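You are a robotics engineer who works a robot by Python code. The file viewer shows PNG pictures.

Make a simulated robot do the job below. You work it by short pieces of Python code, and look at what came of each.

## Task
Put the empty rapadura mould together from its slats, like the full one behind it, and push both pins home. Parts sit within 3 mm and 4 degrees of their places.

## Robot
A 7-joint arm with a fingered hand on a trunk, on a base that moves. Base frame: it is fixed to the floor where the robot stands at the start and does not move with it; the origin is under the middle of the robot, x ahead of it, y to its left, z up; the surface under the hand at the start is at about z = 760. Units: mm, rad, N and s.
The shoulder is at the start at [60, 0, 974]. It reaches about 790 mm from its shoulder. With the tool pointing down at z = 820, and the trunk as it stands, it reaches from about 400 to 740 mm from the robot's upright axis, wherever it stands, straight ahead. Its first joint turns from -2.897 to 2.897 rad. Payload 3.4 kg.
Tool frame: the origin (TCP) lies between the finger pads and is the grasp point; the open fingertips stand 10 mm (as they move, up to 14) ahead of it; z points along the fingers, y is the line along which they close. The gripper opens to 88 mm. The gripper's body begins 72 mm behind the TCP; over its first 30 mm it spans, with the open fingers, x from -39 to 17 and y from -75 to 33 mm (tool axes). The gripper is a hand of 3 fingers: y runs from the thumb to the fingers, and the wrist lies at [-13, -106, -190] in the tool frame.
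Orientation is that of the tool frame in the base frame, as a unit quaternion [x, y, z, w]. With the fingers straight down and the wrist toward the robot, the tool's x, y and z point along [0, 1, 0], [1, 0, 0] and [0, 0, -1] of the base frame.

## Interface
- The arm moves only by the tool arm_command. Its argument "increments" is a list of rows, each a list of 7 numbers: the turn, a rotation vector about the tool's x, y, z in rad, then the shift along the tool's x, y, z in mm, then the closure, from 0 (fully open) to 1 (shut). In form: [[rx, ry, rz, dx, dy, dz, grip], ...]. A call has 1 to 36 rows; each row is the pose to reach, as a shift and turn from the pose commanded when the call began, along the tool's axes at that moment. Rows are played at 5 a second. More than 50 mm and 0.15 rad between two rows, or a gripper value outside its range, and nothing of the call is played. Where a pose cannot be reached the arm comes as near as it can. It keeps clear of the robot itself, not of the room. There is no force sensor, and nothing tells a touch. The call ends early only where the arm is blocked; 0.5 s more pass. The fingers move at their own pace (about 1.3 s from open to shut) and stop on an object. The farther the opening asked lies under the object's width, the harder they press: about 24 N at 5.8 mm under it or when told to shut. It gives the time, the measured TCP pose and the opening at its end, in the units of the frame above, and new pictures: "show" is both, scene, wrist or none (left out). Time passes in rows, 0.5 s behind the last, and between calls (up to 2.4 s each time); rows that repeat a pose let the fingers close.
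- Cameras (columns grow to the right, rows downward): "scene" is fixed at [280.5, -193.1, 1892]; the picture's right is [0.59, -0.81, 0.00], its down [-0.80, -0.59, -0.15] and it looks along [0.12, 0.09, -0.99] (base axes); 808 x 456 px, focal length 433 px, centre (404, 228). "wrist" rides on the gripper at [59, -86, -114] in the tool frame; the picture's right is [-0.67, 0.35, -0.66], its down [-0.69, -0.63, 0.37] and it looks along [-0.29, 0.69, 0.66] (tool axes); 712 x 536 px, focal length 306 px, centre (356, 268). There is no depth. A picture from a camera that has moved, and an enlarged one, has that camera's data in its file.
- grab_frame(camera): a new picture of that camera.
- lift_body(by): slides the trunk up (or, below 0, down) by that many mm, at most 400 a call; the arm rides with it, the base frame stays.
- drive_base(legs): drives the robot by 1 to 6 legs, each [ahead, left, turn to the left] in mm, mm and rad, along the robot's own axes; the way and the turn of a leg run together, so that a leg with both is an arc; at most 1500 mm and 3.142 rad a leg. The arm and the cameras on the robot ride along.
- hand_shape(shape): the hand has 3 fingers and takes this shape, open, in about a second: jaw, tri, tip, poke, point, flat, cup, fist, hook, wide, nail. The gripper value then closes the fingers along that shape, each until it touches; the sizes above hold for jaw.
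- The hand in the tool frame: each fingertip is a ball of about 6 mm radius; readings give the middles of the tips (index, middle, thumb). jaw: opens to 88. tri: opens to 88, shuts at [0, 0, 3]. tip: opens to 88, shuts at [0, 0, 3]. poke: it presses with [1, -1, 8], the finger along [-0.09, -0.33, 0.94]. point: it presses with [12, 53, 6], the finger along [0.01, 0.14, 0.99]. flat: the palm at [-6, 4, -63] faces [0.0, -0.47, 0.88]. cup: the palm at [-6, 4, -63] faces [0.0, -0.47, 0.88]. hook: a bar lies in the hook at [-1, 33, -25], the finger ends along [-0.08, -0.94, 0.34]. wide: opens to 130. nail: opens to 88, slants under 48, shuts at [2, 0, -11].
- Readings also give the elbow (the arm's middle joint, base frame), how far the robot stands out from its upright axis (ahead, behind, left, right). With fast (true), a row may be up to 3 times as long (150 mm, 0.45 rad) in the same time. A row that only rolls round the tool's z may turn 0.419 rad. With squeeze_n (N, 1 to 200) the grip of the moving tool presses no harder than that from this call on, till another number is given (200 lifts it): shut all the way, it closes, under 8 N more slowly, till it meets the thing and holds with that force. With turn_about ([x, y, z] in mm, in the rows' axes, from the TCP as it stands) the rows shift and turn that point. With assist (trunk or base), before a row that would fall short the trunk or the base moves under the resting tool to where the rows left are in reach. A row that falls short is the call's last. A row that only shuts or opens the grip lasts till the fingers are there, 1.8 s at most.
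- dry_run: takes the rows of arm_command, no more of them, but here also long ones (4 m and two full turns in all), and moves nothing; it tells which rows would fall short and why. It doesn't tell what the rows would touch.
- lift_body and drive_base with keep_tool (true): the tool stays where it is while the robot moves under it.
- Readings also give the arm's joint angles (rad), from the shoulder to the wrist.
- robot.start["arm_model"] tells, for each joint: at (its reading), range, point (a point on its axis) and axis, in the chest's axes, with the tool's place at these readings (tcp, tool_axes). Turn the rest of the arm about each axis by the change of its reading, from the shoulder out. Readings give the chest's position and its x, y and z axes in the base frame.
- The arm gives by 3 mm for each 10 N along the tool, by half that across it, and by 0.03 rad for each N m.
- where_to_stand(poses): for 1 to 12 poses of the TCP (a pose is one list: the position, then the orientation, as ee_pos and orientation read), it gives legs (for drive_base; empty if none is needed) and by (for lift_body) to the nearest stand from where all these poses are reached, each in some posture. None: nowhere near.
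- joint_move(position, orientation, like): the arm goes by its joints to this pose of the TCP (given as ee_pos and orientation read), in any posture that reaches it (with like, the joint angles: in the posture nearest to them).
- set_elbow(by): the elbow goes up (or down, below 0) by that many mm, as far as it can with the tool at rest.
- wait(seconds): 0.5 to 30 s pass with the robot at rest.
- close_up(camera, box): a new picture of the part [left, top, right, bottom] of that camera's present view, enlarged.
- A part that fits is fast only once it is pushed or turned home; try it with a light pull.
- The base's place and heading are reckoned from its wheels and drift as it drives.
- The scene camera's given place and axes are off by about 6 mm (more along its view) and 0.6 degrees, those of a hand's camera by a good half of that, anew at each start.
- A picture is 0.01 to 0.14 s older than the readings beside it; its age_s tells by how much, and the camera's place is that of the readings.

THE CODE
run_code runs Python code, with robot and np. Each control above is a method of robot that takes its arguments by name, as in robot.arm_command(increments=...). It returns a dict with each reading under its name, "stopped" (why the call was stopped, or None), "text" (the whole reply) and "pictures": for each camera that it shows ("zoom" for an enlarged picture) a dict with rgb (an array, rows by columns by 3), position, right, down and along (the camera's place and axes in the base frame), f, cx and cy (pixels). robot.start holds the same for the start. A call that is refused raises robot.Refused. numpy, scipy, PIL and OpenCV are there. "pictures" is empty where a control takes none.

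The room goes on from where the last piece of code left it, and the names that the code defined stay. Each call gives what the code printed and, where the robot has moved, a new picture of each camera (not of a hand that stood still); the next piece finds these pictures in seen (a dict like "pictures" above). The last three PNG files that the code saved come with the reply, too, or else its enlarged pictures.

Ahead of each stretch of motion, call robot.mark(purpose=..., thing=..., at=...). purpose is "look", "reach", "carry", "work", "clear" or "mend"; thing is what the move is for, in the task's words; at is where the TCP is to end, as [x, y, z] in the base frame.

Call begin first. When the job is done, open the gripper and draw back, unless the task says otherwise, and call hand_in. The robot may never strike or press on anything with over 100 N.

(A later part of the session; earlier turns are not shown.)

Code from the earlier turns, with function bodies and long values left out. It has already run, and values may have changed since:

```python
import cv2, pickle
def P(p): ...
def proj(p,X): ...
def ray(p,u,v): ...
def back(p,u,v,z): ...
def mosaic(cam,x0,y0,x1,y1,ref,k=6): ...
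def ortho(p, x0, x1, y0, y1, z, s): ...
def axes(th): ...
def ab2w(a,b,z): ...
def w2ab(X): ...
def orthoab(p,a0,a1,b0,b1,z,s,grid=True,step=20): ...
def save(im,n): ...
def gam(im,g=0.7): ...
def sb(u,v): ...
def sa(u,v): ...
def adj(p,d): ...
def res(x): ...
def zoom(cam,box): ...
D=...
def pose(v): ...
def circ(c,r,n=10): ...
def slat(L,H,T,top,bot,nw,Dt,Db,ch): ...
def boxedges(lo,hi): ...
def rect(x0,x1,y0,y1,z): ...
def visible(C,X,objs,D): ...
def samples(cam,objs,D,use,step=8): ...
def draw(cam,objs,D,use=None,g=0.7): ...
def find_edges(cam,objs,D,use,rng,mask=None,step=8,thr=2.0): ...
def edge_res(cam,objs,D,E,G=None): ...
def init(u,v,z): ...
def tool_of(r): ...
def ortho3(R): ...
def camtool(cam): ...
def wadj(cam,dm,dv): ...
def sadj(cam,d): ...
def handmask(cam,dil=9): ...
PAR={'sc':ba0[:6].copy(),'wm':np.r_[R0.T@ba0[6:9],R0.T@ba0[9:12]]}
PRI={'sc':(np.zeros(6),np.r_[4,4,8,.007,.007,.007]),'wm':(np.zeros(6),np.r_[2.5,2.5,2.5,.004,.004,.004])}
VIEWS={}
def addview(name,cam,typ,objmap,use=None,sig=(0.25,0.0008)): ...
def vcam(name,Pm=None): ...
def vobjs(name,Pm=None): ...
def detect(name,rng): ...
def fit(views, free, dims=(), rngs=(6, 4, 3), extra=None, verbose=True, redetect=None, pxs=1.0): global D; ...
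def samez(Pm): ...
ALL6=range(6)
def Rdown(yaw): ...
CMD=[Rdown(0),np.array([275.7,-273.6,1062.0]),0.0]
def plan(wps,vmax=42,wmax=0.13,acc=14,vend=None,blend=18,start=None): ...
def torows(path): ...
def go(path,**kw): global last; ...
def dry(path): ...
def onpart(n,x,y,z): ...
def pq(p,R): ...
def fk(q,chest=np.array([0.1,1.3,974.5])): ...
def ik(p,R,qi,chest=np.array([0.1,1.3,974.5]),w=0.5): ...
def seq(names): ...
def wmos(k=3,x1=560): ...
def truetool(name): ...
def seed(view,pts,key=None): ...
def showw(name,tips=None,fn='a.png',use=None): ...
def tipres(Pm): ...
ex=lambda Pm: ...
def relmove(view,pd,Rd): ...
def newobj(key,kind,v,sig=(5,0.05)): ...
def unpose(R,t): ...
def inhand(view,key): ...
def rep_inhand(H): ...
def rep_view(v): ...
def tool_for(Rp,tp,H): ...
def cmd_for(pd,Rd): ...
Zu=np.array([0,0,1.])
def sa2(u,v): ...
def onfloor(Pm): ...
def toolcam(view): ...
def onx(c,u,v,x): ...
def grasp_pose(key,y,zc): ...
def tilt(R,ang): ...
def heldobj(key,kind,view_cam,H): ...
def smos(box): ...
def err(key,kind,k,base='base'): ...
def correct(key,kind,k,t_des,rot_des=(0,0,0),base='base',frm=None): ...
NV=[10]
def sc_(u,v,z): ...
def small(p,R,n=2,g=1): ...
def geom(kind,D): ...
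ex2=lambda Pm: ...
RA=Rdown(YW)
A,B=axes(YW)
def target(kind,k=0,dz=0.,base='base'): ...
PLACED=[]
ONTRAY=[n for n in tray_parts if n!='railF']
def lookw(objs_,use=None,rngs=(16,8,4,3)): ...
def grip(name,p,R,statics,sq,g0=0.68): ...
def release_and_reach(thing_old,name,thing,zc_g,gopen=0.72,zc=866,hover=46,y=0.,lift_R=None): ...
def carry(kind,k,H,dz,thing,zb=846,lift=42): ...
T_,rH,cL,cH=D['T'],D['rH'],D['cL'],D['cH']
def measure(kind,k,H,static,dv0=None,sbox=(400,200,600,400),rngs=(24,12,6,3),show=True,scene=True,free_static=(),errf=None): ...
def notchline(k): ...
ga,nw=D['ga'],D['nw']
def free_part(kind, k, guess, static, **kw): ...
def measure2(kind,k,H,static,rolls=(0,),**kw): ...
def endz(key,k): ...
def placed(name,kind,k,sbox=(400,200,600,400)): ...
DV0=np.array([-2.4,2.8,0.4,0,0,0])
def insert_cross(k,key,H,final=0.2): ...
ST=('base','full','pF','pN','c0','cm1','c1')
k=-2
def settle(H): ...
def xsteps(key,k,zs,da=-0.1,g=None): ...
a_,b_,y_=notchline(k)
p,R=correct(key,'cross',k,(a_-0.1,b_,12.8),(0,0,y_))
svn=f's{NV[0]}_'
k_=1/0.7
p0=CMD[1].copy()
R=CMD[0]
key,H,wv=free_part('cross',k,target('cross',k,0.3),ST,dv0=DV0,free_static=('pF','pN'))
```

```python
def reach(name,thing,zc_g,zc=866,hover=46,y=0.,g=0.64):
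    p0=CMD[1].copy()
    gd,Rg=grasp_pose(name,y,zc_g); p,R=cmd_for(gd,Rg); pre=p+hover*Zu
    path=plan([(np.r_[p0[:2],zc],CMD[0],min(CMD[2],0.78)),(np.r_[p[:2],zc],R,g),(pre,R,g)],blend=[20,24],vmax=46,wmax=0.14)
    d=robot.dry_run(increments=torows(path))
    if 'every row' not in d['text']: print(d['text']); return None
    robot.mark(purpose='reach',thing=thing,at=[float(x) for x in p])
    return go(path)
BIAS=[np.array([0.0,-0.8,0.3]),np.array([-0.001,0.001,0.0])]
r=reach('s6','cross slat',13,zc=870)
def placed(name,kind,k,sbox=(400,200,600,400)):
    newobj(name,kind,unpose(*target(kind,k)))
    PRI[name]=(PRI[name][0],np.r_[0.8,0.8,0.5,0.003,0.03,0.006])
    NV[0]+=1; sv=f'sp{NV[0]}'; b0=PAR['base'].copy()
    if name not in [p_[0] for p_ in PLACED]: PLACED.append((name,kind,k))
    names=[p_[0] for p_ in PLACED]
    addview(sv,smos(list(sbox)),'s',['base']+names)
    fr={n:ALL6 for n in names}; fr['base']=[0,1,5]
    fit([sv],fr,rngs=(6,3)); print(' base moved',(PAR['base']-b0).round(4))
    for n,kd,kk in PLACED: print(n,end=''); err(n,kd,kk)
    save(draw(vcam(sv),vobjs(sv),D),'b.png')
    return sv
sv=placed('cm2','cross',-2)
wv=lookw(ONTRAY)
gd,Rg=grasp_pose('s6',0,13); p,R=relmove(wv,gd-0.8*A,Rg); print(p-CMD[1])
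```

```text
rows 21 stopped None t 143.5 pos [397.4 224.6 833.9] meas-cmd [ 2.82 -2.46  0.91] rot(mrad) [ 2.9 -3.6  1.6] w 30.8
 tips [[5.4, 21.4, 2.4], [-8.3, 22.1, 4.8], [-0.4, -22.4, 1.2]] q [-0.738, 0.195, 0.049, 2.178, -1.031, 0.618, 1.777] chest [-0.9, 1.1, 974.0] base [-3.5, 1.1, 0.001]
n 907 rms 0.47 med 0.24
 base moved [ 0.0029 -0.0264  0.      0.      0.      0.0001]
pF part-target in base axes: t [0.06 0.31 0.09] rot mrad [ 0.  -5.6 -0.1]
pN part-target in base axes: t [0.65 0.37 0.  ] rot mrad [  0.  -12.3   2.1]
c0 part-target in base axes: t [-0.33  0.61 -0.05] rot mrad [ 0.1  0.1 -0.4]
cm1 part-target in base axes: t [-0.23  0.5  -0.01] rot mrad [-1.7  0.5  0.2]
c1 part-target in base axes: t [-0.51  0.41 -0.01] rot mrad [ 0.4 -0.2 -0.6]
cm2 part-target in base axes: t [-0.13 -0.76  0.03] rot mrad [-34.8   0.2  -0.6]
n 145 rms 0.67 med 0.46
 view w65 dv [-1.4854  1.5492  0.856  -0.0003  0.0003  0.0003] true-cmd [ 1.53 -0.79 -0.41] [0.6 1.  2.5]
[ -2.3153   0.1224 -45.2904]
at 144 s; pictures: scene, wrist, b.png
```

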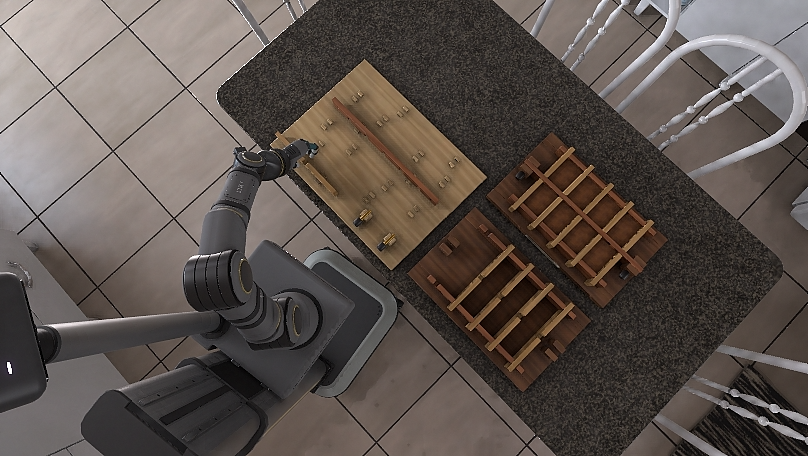

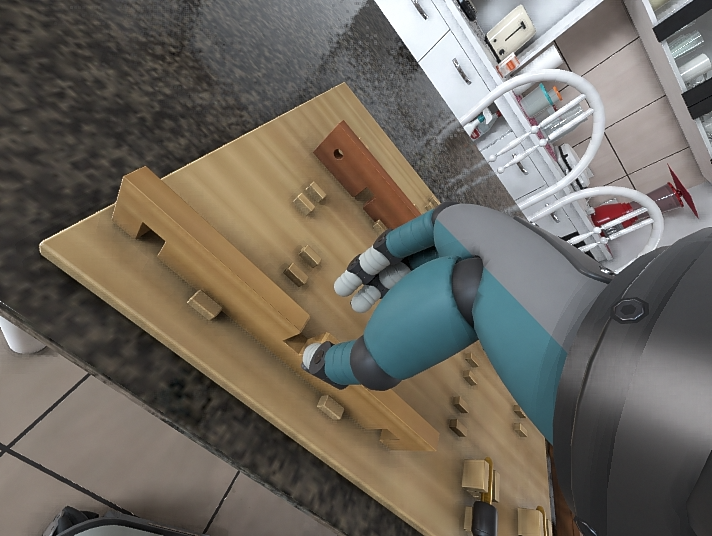

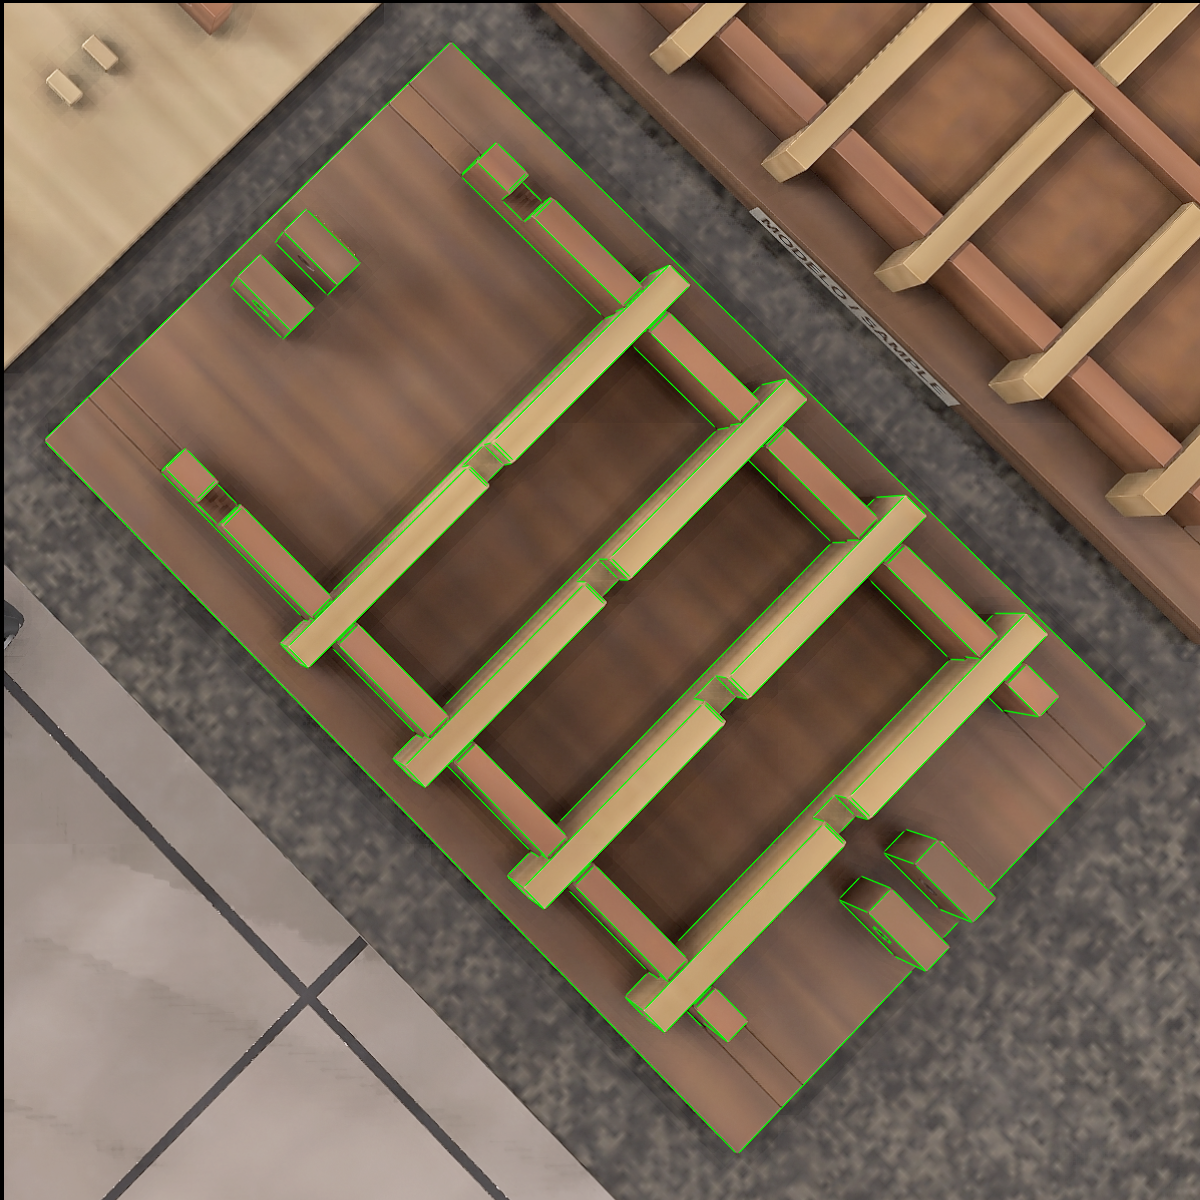

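```python
robot.mark(purpose='reach',thing='cross slat',at=[float(x) for x in p])
ONTRAY.remove('s6'); H=grip('s6',p,R,ONTRAY,9)
```

```text
rows 5 stopped None t 146.3 pos [394.3 226.2 788.8] meas-cmd [ 2.04 -0.98  1.1 ] rot(mrad) [ 4.5 -3.5  4.2] w 7.6
 tips [[5.3, 9.9, 4.7], [-9.6, 10.9, 3.1], [-1.0, -9.5, 1.7]] q [-0.78, 0.318, 0.01, 2.201, -1.222, 0.553, 2.014] chest [-0.5, 1.1, 974.0] base [-3.5, 1.1, 0.001]
n 139 rms 0.62 med 0.48
 moved by [ 0.5299 -0.047  -0.2838  0.005  -0.0263  0.0008]
 view w66 dv [ 0.2625 -0.6041  0.5391  0.0007 -0.0008 -0.0016] true-cmd [ 3.2  -1.28 -0.33] [5.9 1.4 4.2]
 in hand: t [ 0.17 -0.38 15.86] rot(mrad, tool axes) [-27.5  -0.1   0.8]
at 146 s; pictures: scene, wrist, a.png
```

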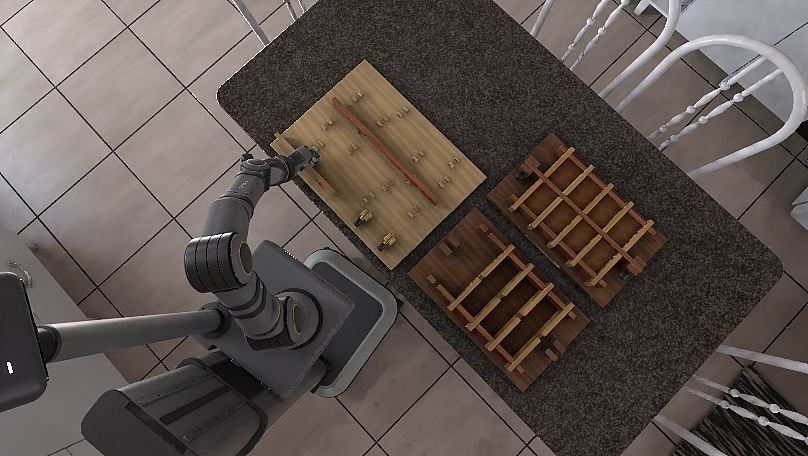

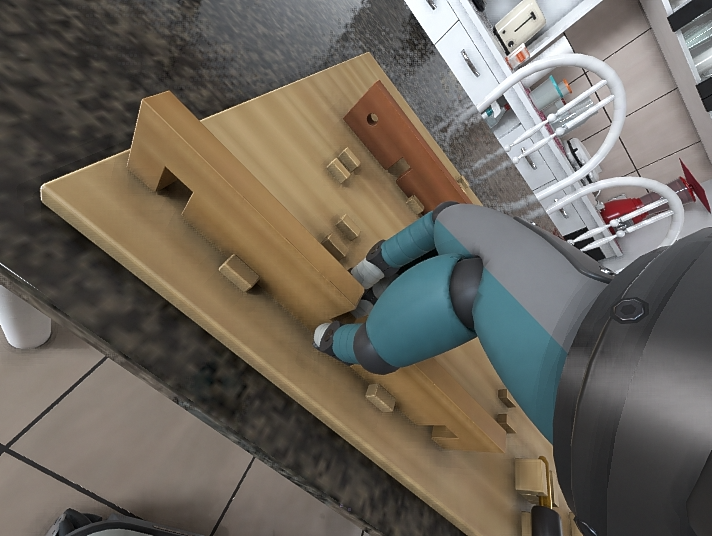

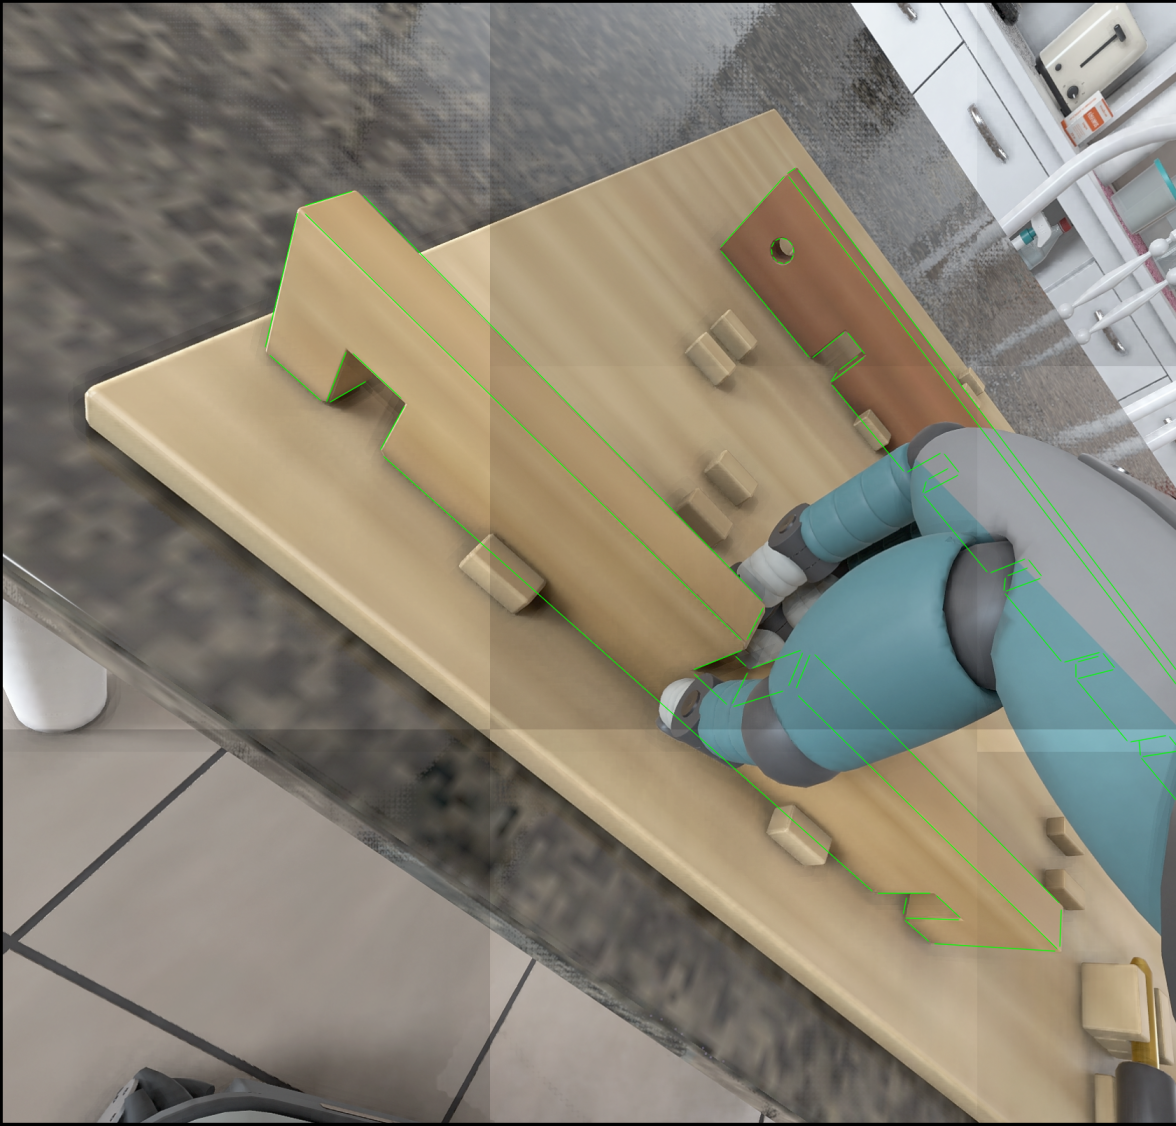

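```python
ST=('base','full','pF','pN','c0','cm1','c1','cm2'); k=2
BIAS=[np.array([-0.9,-0.6,0.4]),np.array([0.004,0,-0.001])]
H=settle(H); r=carry('cross',k,H,46,'cross slat')
key,H,wv=measure('cross',k,H,ST,dv0=DV0)
endz(key,k); print(notchline(k))
```

```text
rows 19 stopped None t 151.1 pos [ 429.1 -255.8  846.9] meas-cmd [-1.05 -2.9   0.89] rot(mrad) [-2.6 -1.2  4.9] w 8.7
 tips [[5.4, 7.8, 3.4], [-8.4, 8.3, 3.1], [-0.1, -10.9, 2.1]] q [-0.059, 0.464, -0.517, 1.812, -0.562, 0.843, 1.695] chest [0.2, 1.1, 973.7] base [-3.5, 1.1, 0.001]
n 520 rms 0.58 med 0.39
 part-target in base axes: t [-0.31 -0.17 46.13] rot mrad [24.  26.5 26.6]
n 603 rms 0.57 med 0.37
 part-target in base axes: t [-0.32 -0.21 46.11] rot mrad [23.4 26.2 26.8]
 view w67 dv [-2.5142  2.8736  1.17   -0.      0.0018  0.0003] true-cmd [-1.53 -1.63  0.34] [ 0.7 -1.4  3.2]
 in hand: t [ 0.29 -1.94 15.98] rot(mrad, tool axes) [ 27.  -16.2 -13.8]
 far (da,db,z) [-0.31  1.52 43.73]  near [-0.31 -3.53 48.49]
(np.float64(-0.059086200066076344), np.float64(0.3342681575696673), np.float64(-0.3256420674225872))
at 151 s; pictures: scene, wrist, a.png
```

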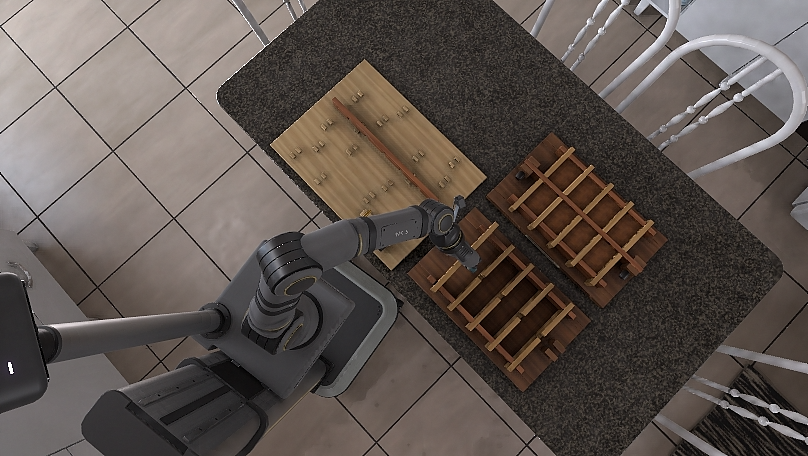

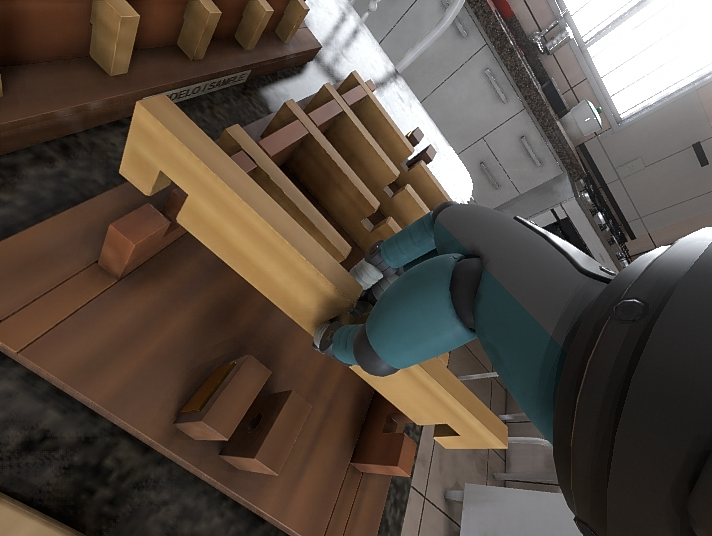

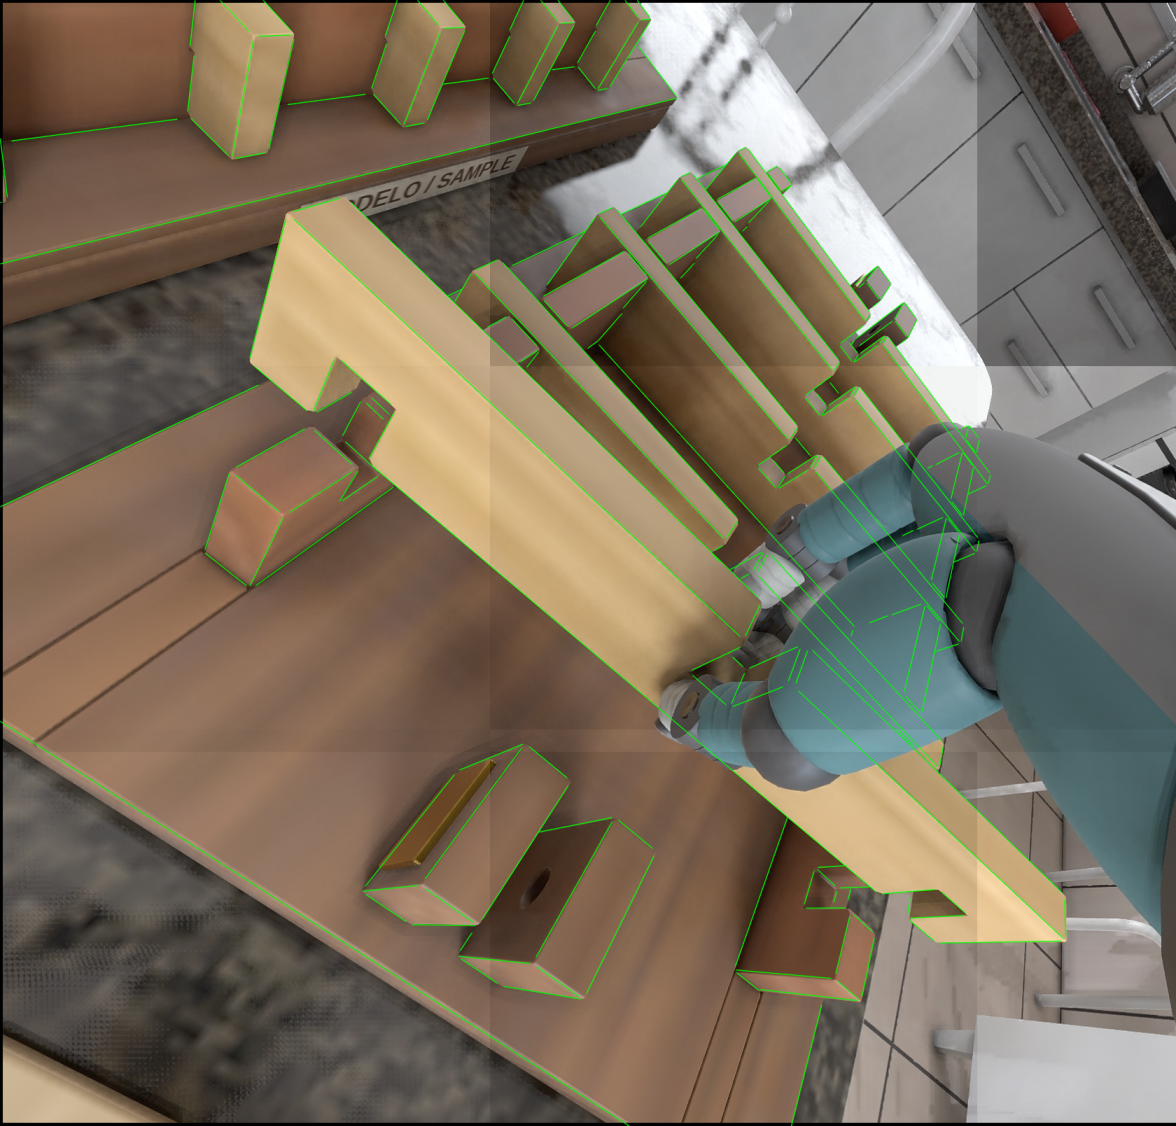

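```python
st=xsteps(key,k,[43,37,30,25,23])
robot.mark(purpose='carry',thing='cross slat',at=[float(x) for x in st[-1][0]-23*Zu])
r=go(small(st[0][0],st[0][1],2)+st[1:])
key,H,wv=measure('cross',k,H,ST,dv0=DV0)
endz(key,k)
```

```text
rows 6 stopped None t 152.7 pos [ 429.8 -252.8  824.1] meas-cmd [-0.25 -0.81  1.18] rot(mrad) [3.  0.3 2.1] w 8.7
 tips [[5.4, 7.8, 3.4], [-8.4, 8.3, 3.1], [-0.1, -10.9, 2.1]] q [-0.089, 0.52, -0.532, 1.84, -0.585, 0.789, 1.803] chest [0.3, 1.1, 973.7] base [-3.5, 1.1, 0.001]
n 469 rms 0.58 med 0.41
 part-target in base axes: t [-0.39  1.95 22.78] rot mrad [ 3.7  3.9 -3.3]
n 545 rms 0.61 med 0.42
 part-target in base axes: t [-0.41  1.93 22.84] rot mrad [ 1.1  3.3 -2.8]
 view w68 dv [-3.0166  2.6339  1.6892  0.0001  0.001  -0.0012] true-cmd [-1.55 -0.04  0.1 ] [3.7 2.1 0.6]
 in hand: t [ 0.32 -1.97 15.9 ] rot(mrad, tool axes) [ 25.6 -15.6 -14.1]
 far (da,db,z) [-0.35  1.35 22.53]  near [-0.47  1.8  23.14]
at 153 s; pictures: scene, wrist, a.png
```

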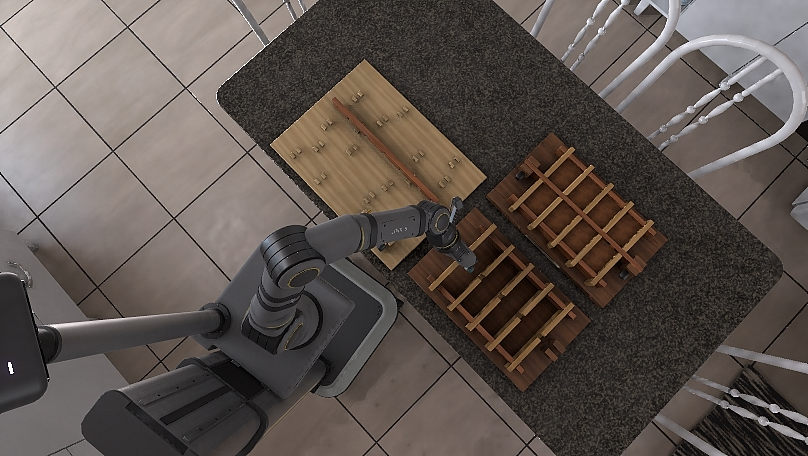

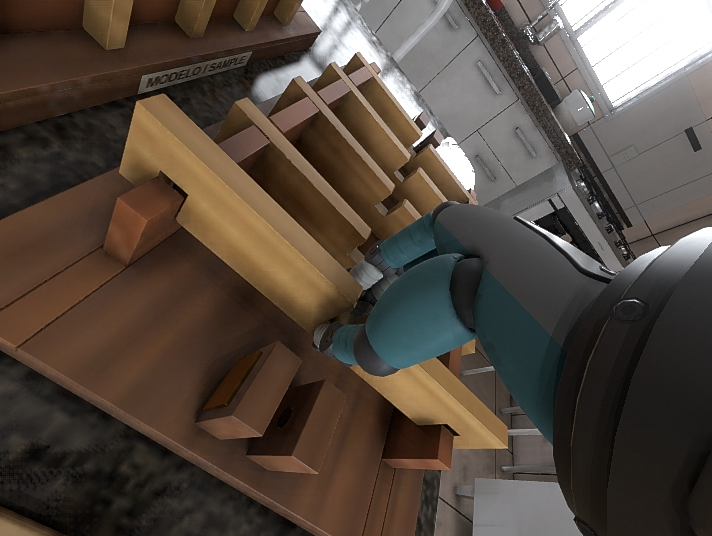

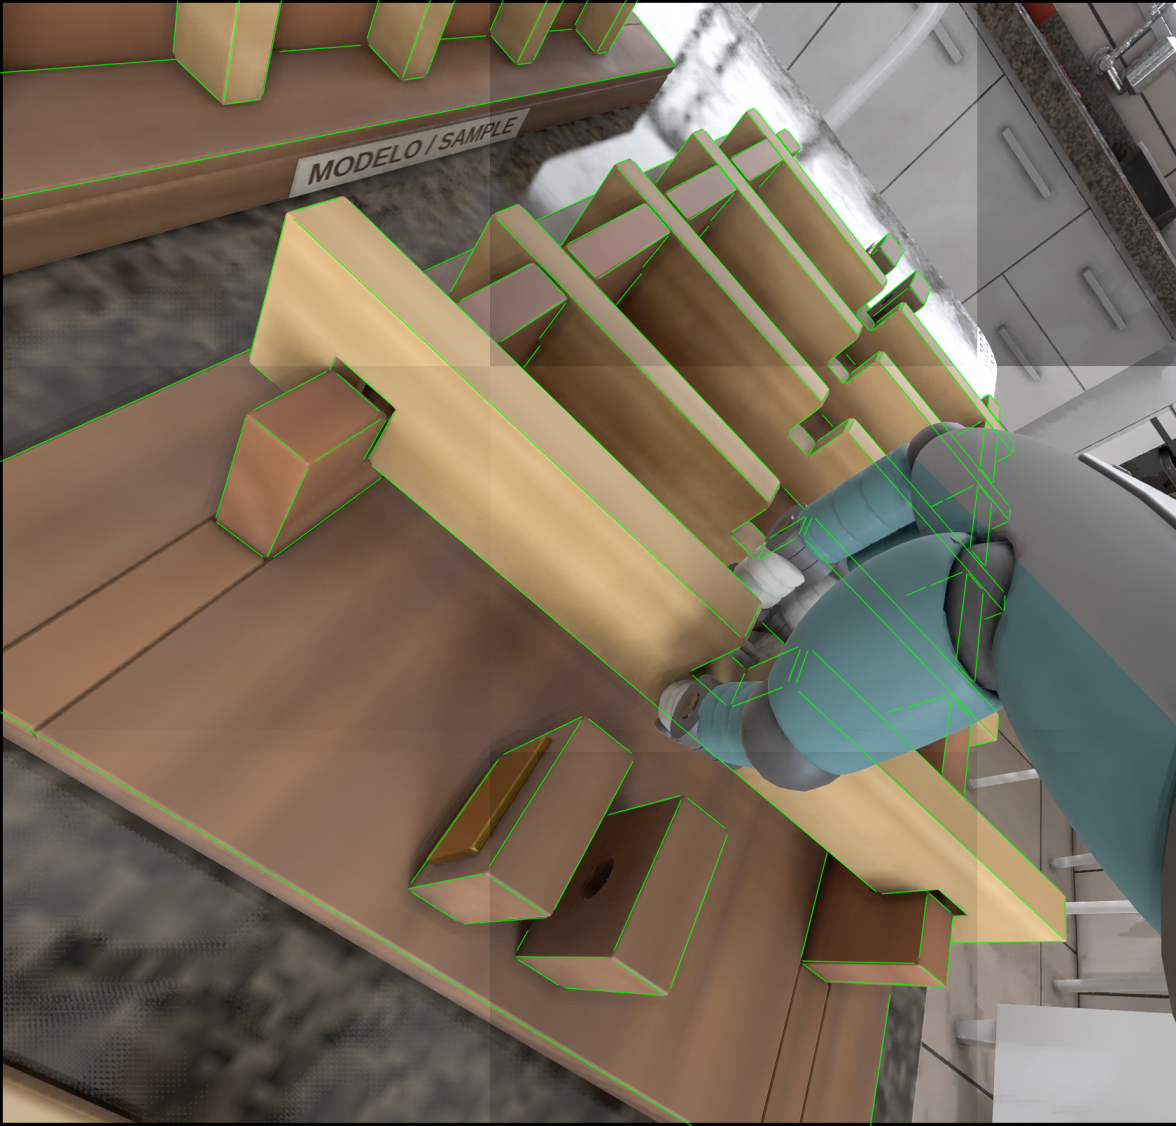

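```python
st=xsteps(key,k,[22,20.8,18.5,16])
r=go(st)
key,H,wv=measure('cross',k,H,ST,dv0=DV0)
endz(key,k)
```

```text
rows 4 stopped None t 153.8 pos [ 429.7 -253.7  816.3] meas-cmd [-0.29 -0.12  0.21] rot(mrad) [ 4.6  3.4 -0.3] w 8.7
 tips [[5.4, 7.8, 3.4], [-8.4, 8.3, 3.1], [-0.1, -10.9, 2.1]] q [-0.086, 0.539, -0.532, 1.838, -0.583, 0.773, 1.808] chest [0.3, 1.1, 973.7] base [-3.5, 1.1, 0.001]
n 450 rms 0.59 med 0.42
 part-target in base axes: t [-0.04  1.01 16.26] rot mrad [ 9.2 23.9 -2.1]
n 532 rms 0.64 med 0.42
 part-target in base axes: t [-0.04  0.96 16.26] rot mrad [ 7.  23.9 -2.1]
 view w69 dv [-2.6193  2.3505  0.2937  0.0001  0.0011 -0.0018] true-cmd [-0.97  0.42  0.35] [ 5.6  5.9 -1.4]
 in hand: t [ 0.01 -2.02 15.89] rot(mrad, tool axes) [ 31.2 -35.4 -14.5]
 far (da,db,z) [ 0.01  0.33 14.06]  near [-0.07  0.64 18.46]
at 154 s; pictures: scene, wrist, a.png
```

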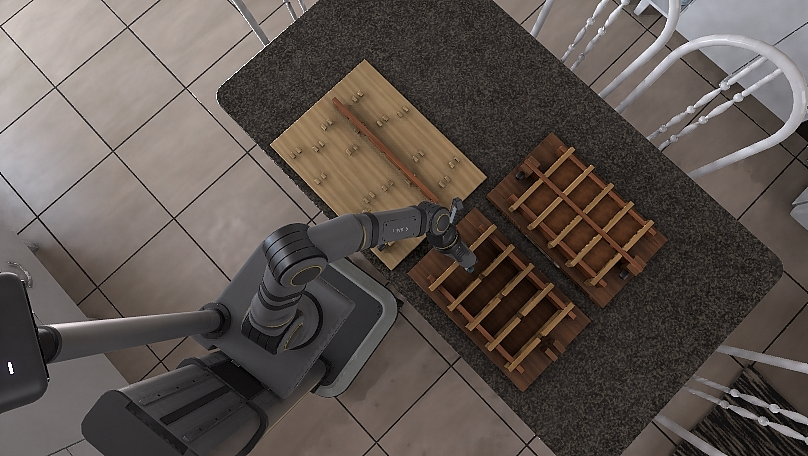

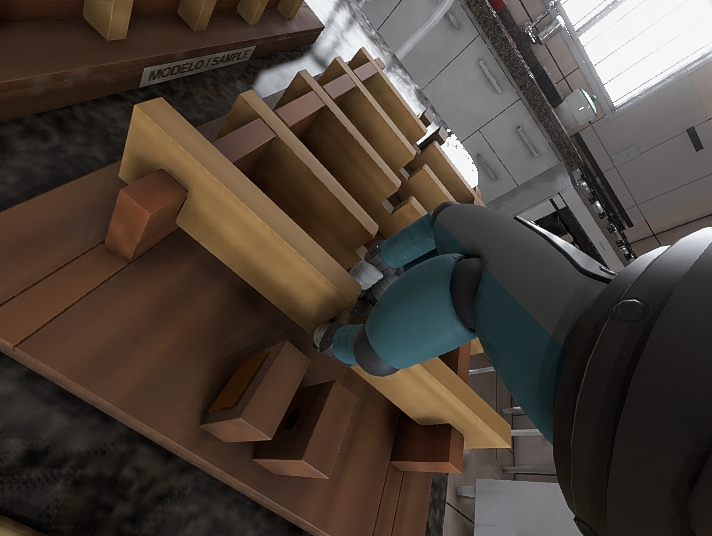

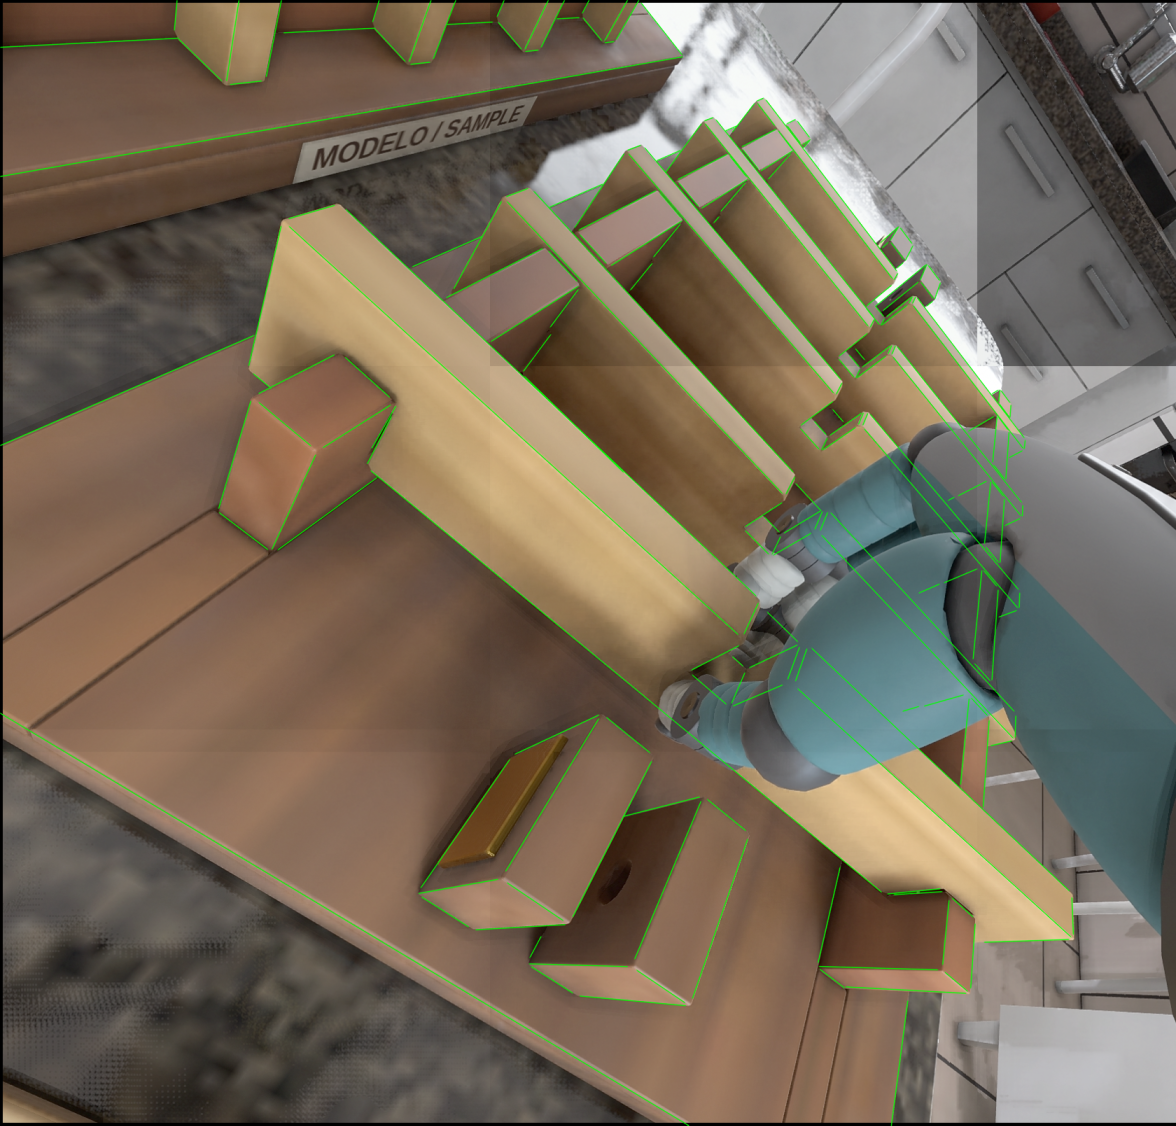

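```python
a_,b_,y_=notchline(k)
st=[correct(key,'cross',k,(a_-0.1,b_-0.3,16.4),(3,18,y_))+(1.0,),correct(key,'cross',k,(a_-0.1,b_-0.3,16.0),(0,6,y_))+(1.0,),correct(key,'cross',k,(a_-0.1,b_-0.3,15.5),(0,0,y_))+(1.0,)]
r=go(st)
key,H,wv=measure('cross',k,H,ST,dv0=DV0)
endz(key,k)
```

```text
rows 3 stopped None t 154.9 pos [ 429.2 -255.3  817. ] meas-cmd [-0.16 -1.    1.64] rot(mrad) [ 3.  -1.2 -1.9] w 8.8
 tips [[5.4, 7.8, 3.4], [-8.4, 8.3, 3.1], [-0.1, -10.9, 2.1]] q [-0.105, 0.527, -0.552, 1.869, -0.607, 0.735, 1.85] chest [0.3, 1.1, 973.7] base [-3.5, 1.1, 0.001]
n 459 rms 0.6 med 0.41
 part-target in base axes: t [-0.02 -0.09 15.63] rot mrad [ -3.8 -24.3  -1.4]
n 541 rms 0.61 med 0.42
 part-target in base axes: t [-0.05 -0.09 15.7 ] rot mrad [ -6.5 -24.7  -1. ]
 view w70 dv [-2.3875  2.4974  0.7745  0.0009 -0.0011 -0.0005] true-cmd [-1.25  0.23  0.43] [ 4.2 -2.1 -2.2]
 in hand: t [ 0.23 -2.14 15.8 ] rot(mrad, tool axes) [ 24.9 -18.8 -14.5]
 far (da,db,z) [-0.01 -0.35 17.98]  near [-0.08 -0.24 13.43]
at 155 s; pictures: scene, wrist, a.png
```

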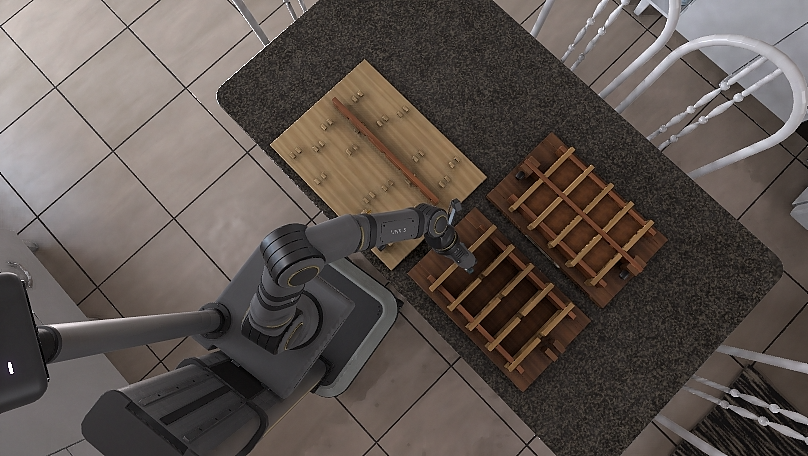

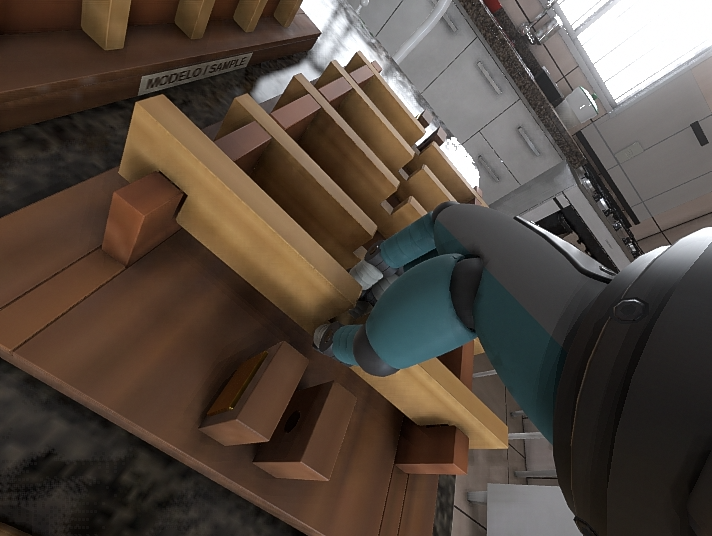

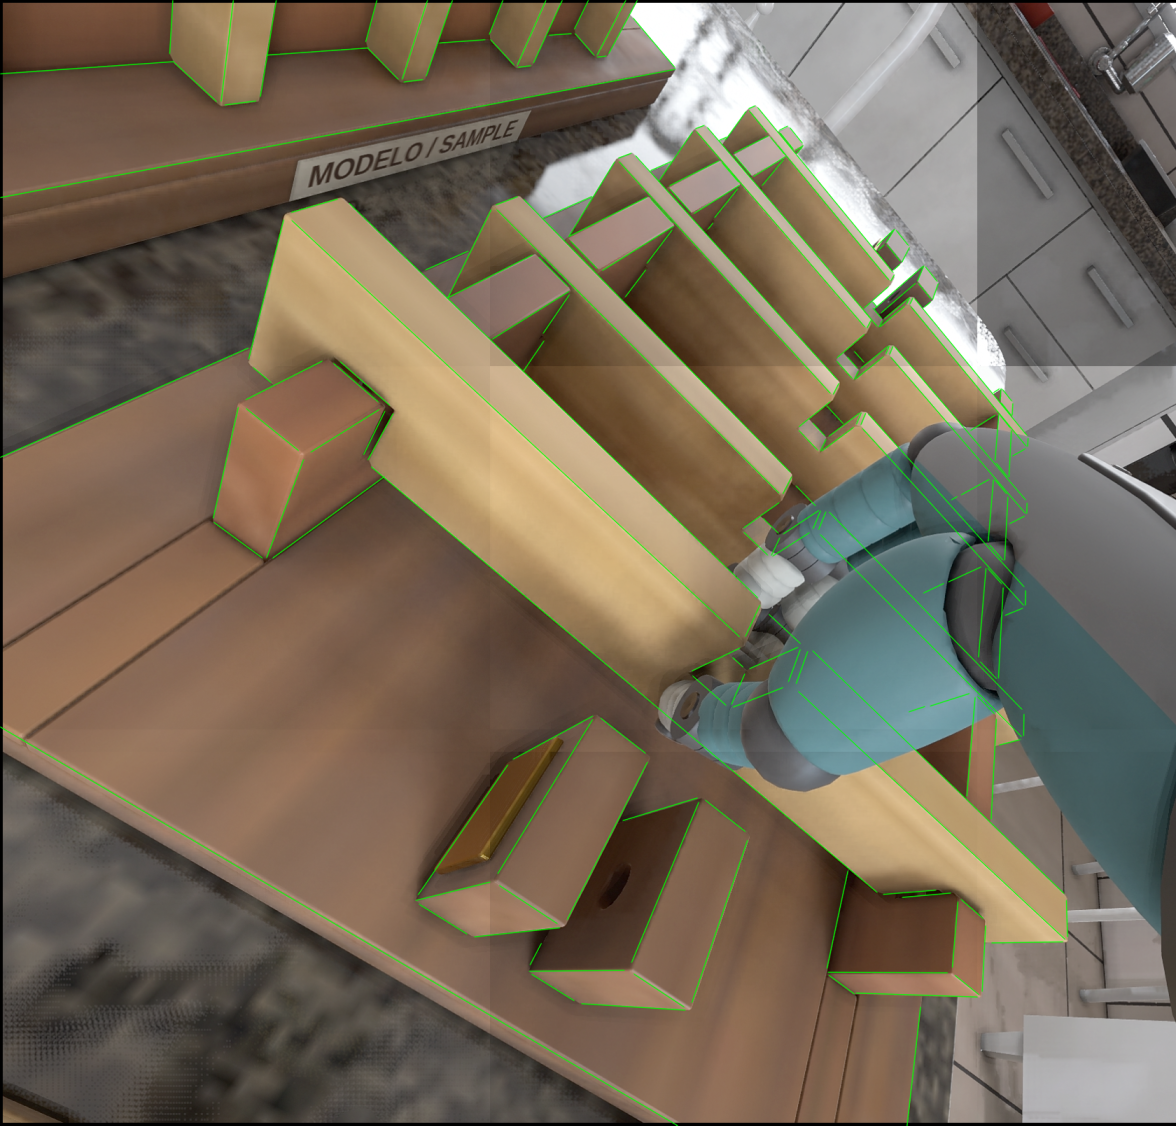

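```python
st=[correct(key,'cross',k,(a_-0.1,b_-0.1,14),(0,-8,y_))+(1.0,),correct(key,'cross',k,(a_-0.1,b_-0.1,11.5),(0,0,y_))+(1.0,),correct(key,'cross',k,(a_-0.1,b_-0.1,9),(0,0,y_))+(1.0,)]
r=go(st)
key,H,wv=measure('cross',k,H,ST,dv0=DV0)
endz(key,k)
```

```text
rows 3 stopped None t 155.9 pos [ 429.6 -255.1  808.6] meas-cmd [-0.06 -0.98 -0.03] rot(mrad) [-1.   3.  -4.8] w 8.8
 tips [[5.4, 7.8, 3.4], [-8.4, 8.3, 3.1], [-0.1, -10.9, 2.1]] q [-0.086, 0.559, -0.534, 1.841, -0.585, 0.754, 1.824] chest [0.3, 1.1, 973.7] base [-3.5, 1.1, 0.001]
n 456 rms 0.62 med 0.41
 part-target in base axes: t [-0.25 -0.15  9.06] rot mrad [-0.6 10.8 -1.2]
n 536 rms 0.63 med 0.4
 part-target in base axes: t [-0.27 -0.15  9.14] rot mrad [-3.5 10.3 -0.8]
 view w71 dv [-2.4704  3.1474  0.841   0.0007 -0.0003  0.0002] true-cmd [-1.27 -0.21  0.66] [ 2.7  3.6 -4.1]
 in hand: t [ 0.15 -2.23 15.85] rot(mrad, tool axes) [ 23.7 -23.7 -15.9]
 far (da,db,z) [-0.2  -0.46  8.19]  near [-0.32 -0.37 10.09]
at 156 s; pictures: scene, wrist, a.png
```

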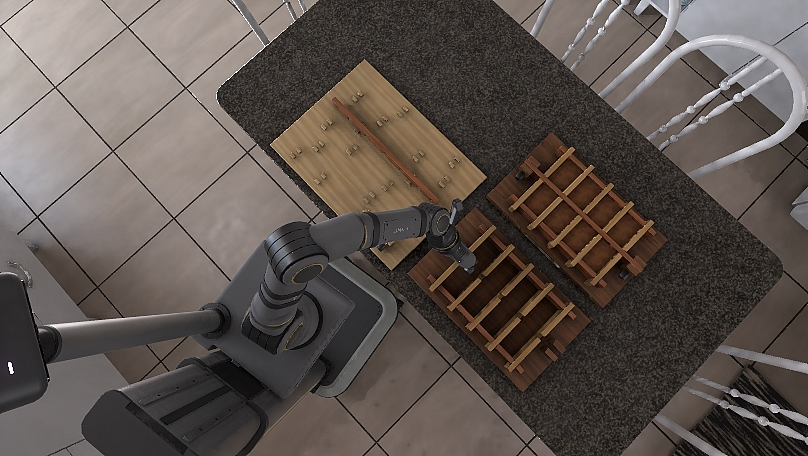

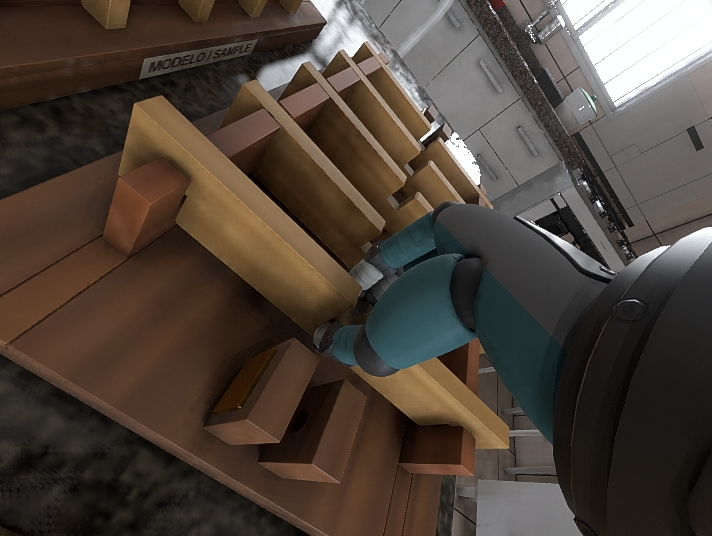

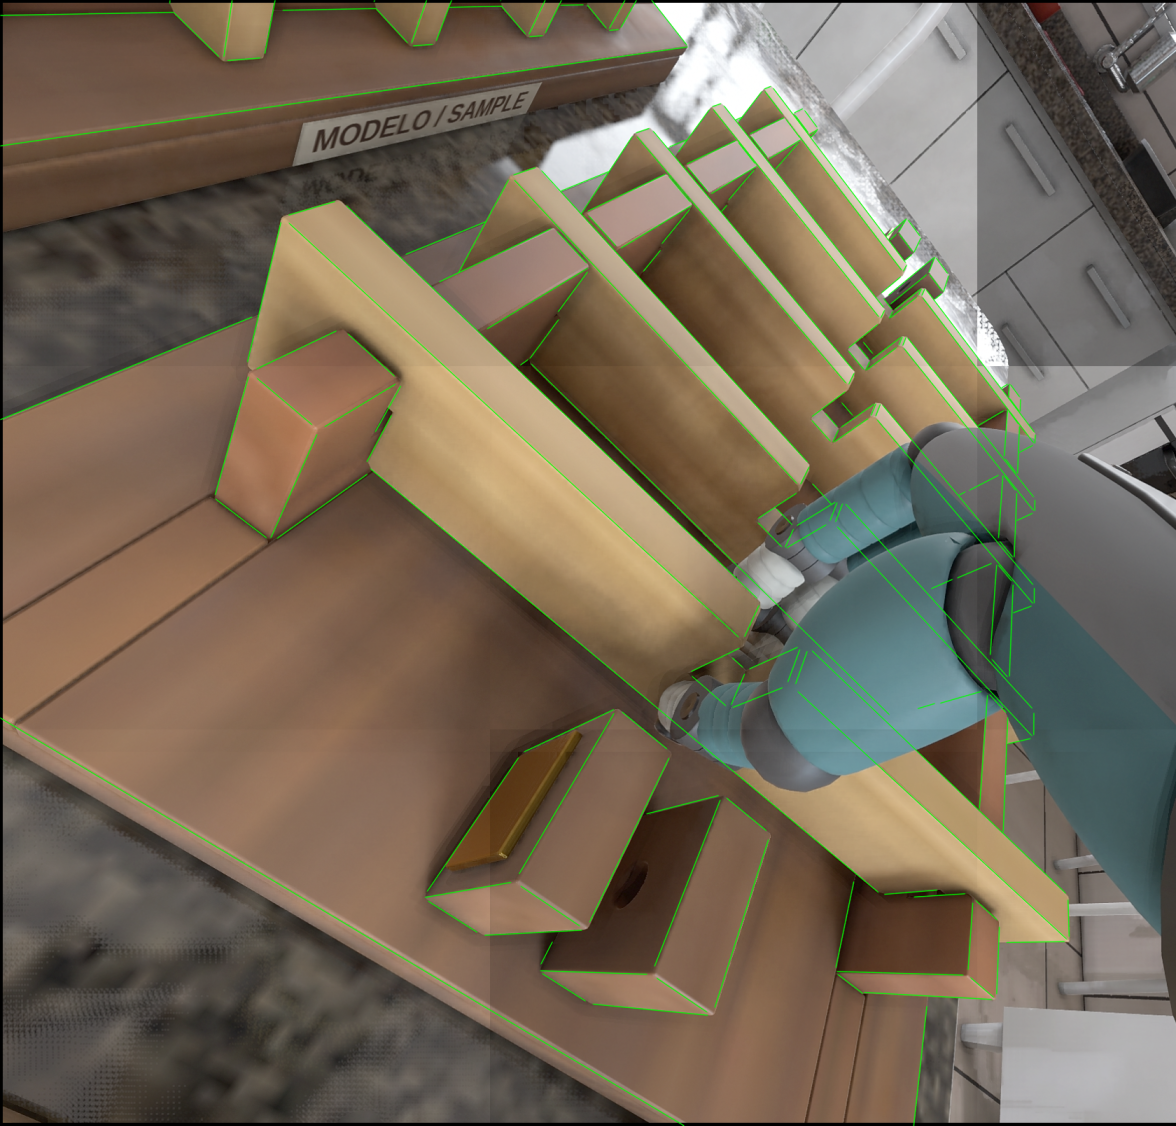

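```python
BIAS_B=[BIAS[0].copy(),BIAS[1].copy()]
BIAS=[np.array([1.5,-0.5,0.0]),np.array([0.004,0.0,0.002])]
ZCB=30.5
print(grasp_pose('bar',0,ZCB), RA)
r=release_and_reach('cross slat','bar','top bar',ZCB,gopen=0.80,zc=872,hover=40)
sv=placed('c2','cross',2)
```

```text
(array([545.9033,  78.5541, 804.7879]), array([[ 0.1683,  0.9857,  0.    ],
       [ 0.9857, -0.1683,  0.    ],
       [ 0.    ,  0.    , -1.    ]])) [[ 0.1682  0.9857  0.    ]
 [ 0.9857 -0.1682  0.    ]
 [ 0.      0.     -1.    ]]
rows 1 stopped None t 157.1 pos [ 429.5 -254.8  808.4] meas-cmd [-0.16 -0.68 -0.23] rot(mrad) [ 1.   2.8 -4.8] w 17.5
 tips [[5.4, 15.2, 3.6], [-8.6, 14.7, 3.0], [1.1, -15.0, 1.4]] q [-0.087, 0.559, -0.536, 1.843, -0.586, 0.752, 1.826] chest [0.2, 1.1, 973.7] base [-3.5, 1.1, 0.001]
rows 17 stopped None t 161.1 pos [544.8  79.4 846. ] meas-cmd [0.4  0.35 1.21] rot(mrad) [-2.9  2.  -1.8] w 30.6
 tips [[3.6, 21.3, 4.3], [-10.1, 21.0, 4.4], [-0.7, -22.9, 2.1]] q [-0.328, 0.37, -0.122, 1.883, -0.618, 0.349, 0.925] chest [0.2, 1.5, 973.7] base [-3.5, 1.1, 0.001]
n 989 rms 0.49 med 0.25
 base moved [-0.0164  0.0067  0.      0.      0.      0.0001]
pF part-target in base axes: t [0.03 0.26 0.09] rot mrad [ 0.1 -1.9 -1.2]
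pN part-target in base axes: t [0.53 0.34 0.  ] rot mrad [-0.  -6.8 -0.1]
c0 part-target in base axes: t [-0.29  0.55 -0.04] rot mrad [-0.5  0.2 -0.7]
cm1 part-target in base axes: t [-0.2   0.49 -0.  ] rot mrad [-1.9  0.6  0.1]
c1 part-target in base axes: t [-0.15  0.38 -0.03] rot mrad [-0.3  0.4 -0.8]
cm2 part-target in base axes: t [-0.15 -0.63  0.06] rot mrad [-27.   -0.1  -0.7]
c2 part-target in base axes: t [-0.05  0.45  0.09] rot mrad [-1.8  0.1  0.1]
at 161 s; pictures: scene, wrist, b.png
```

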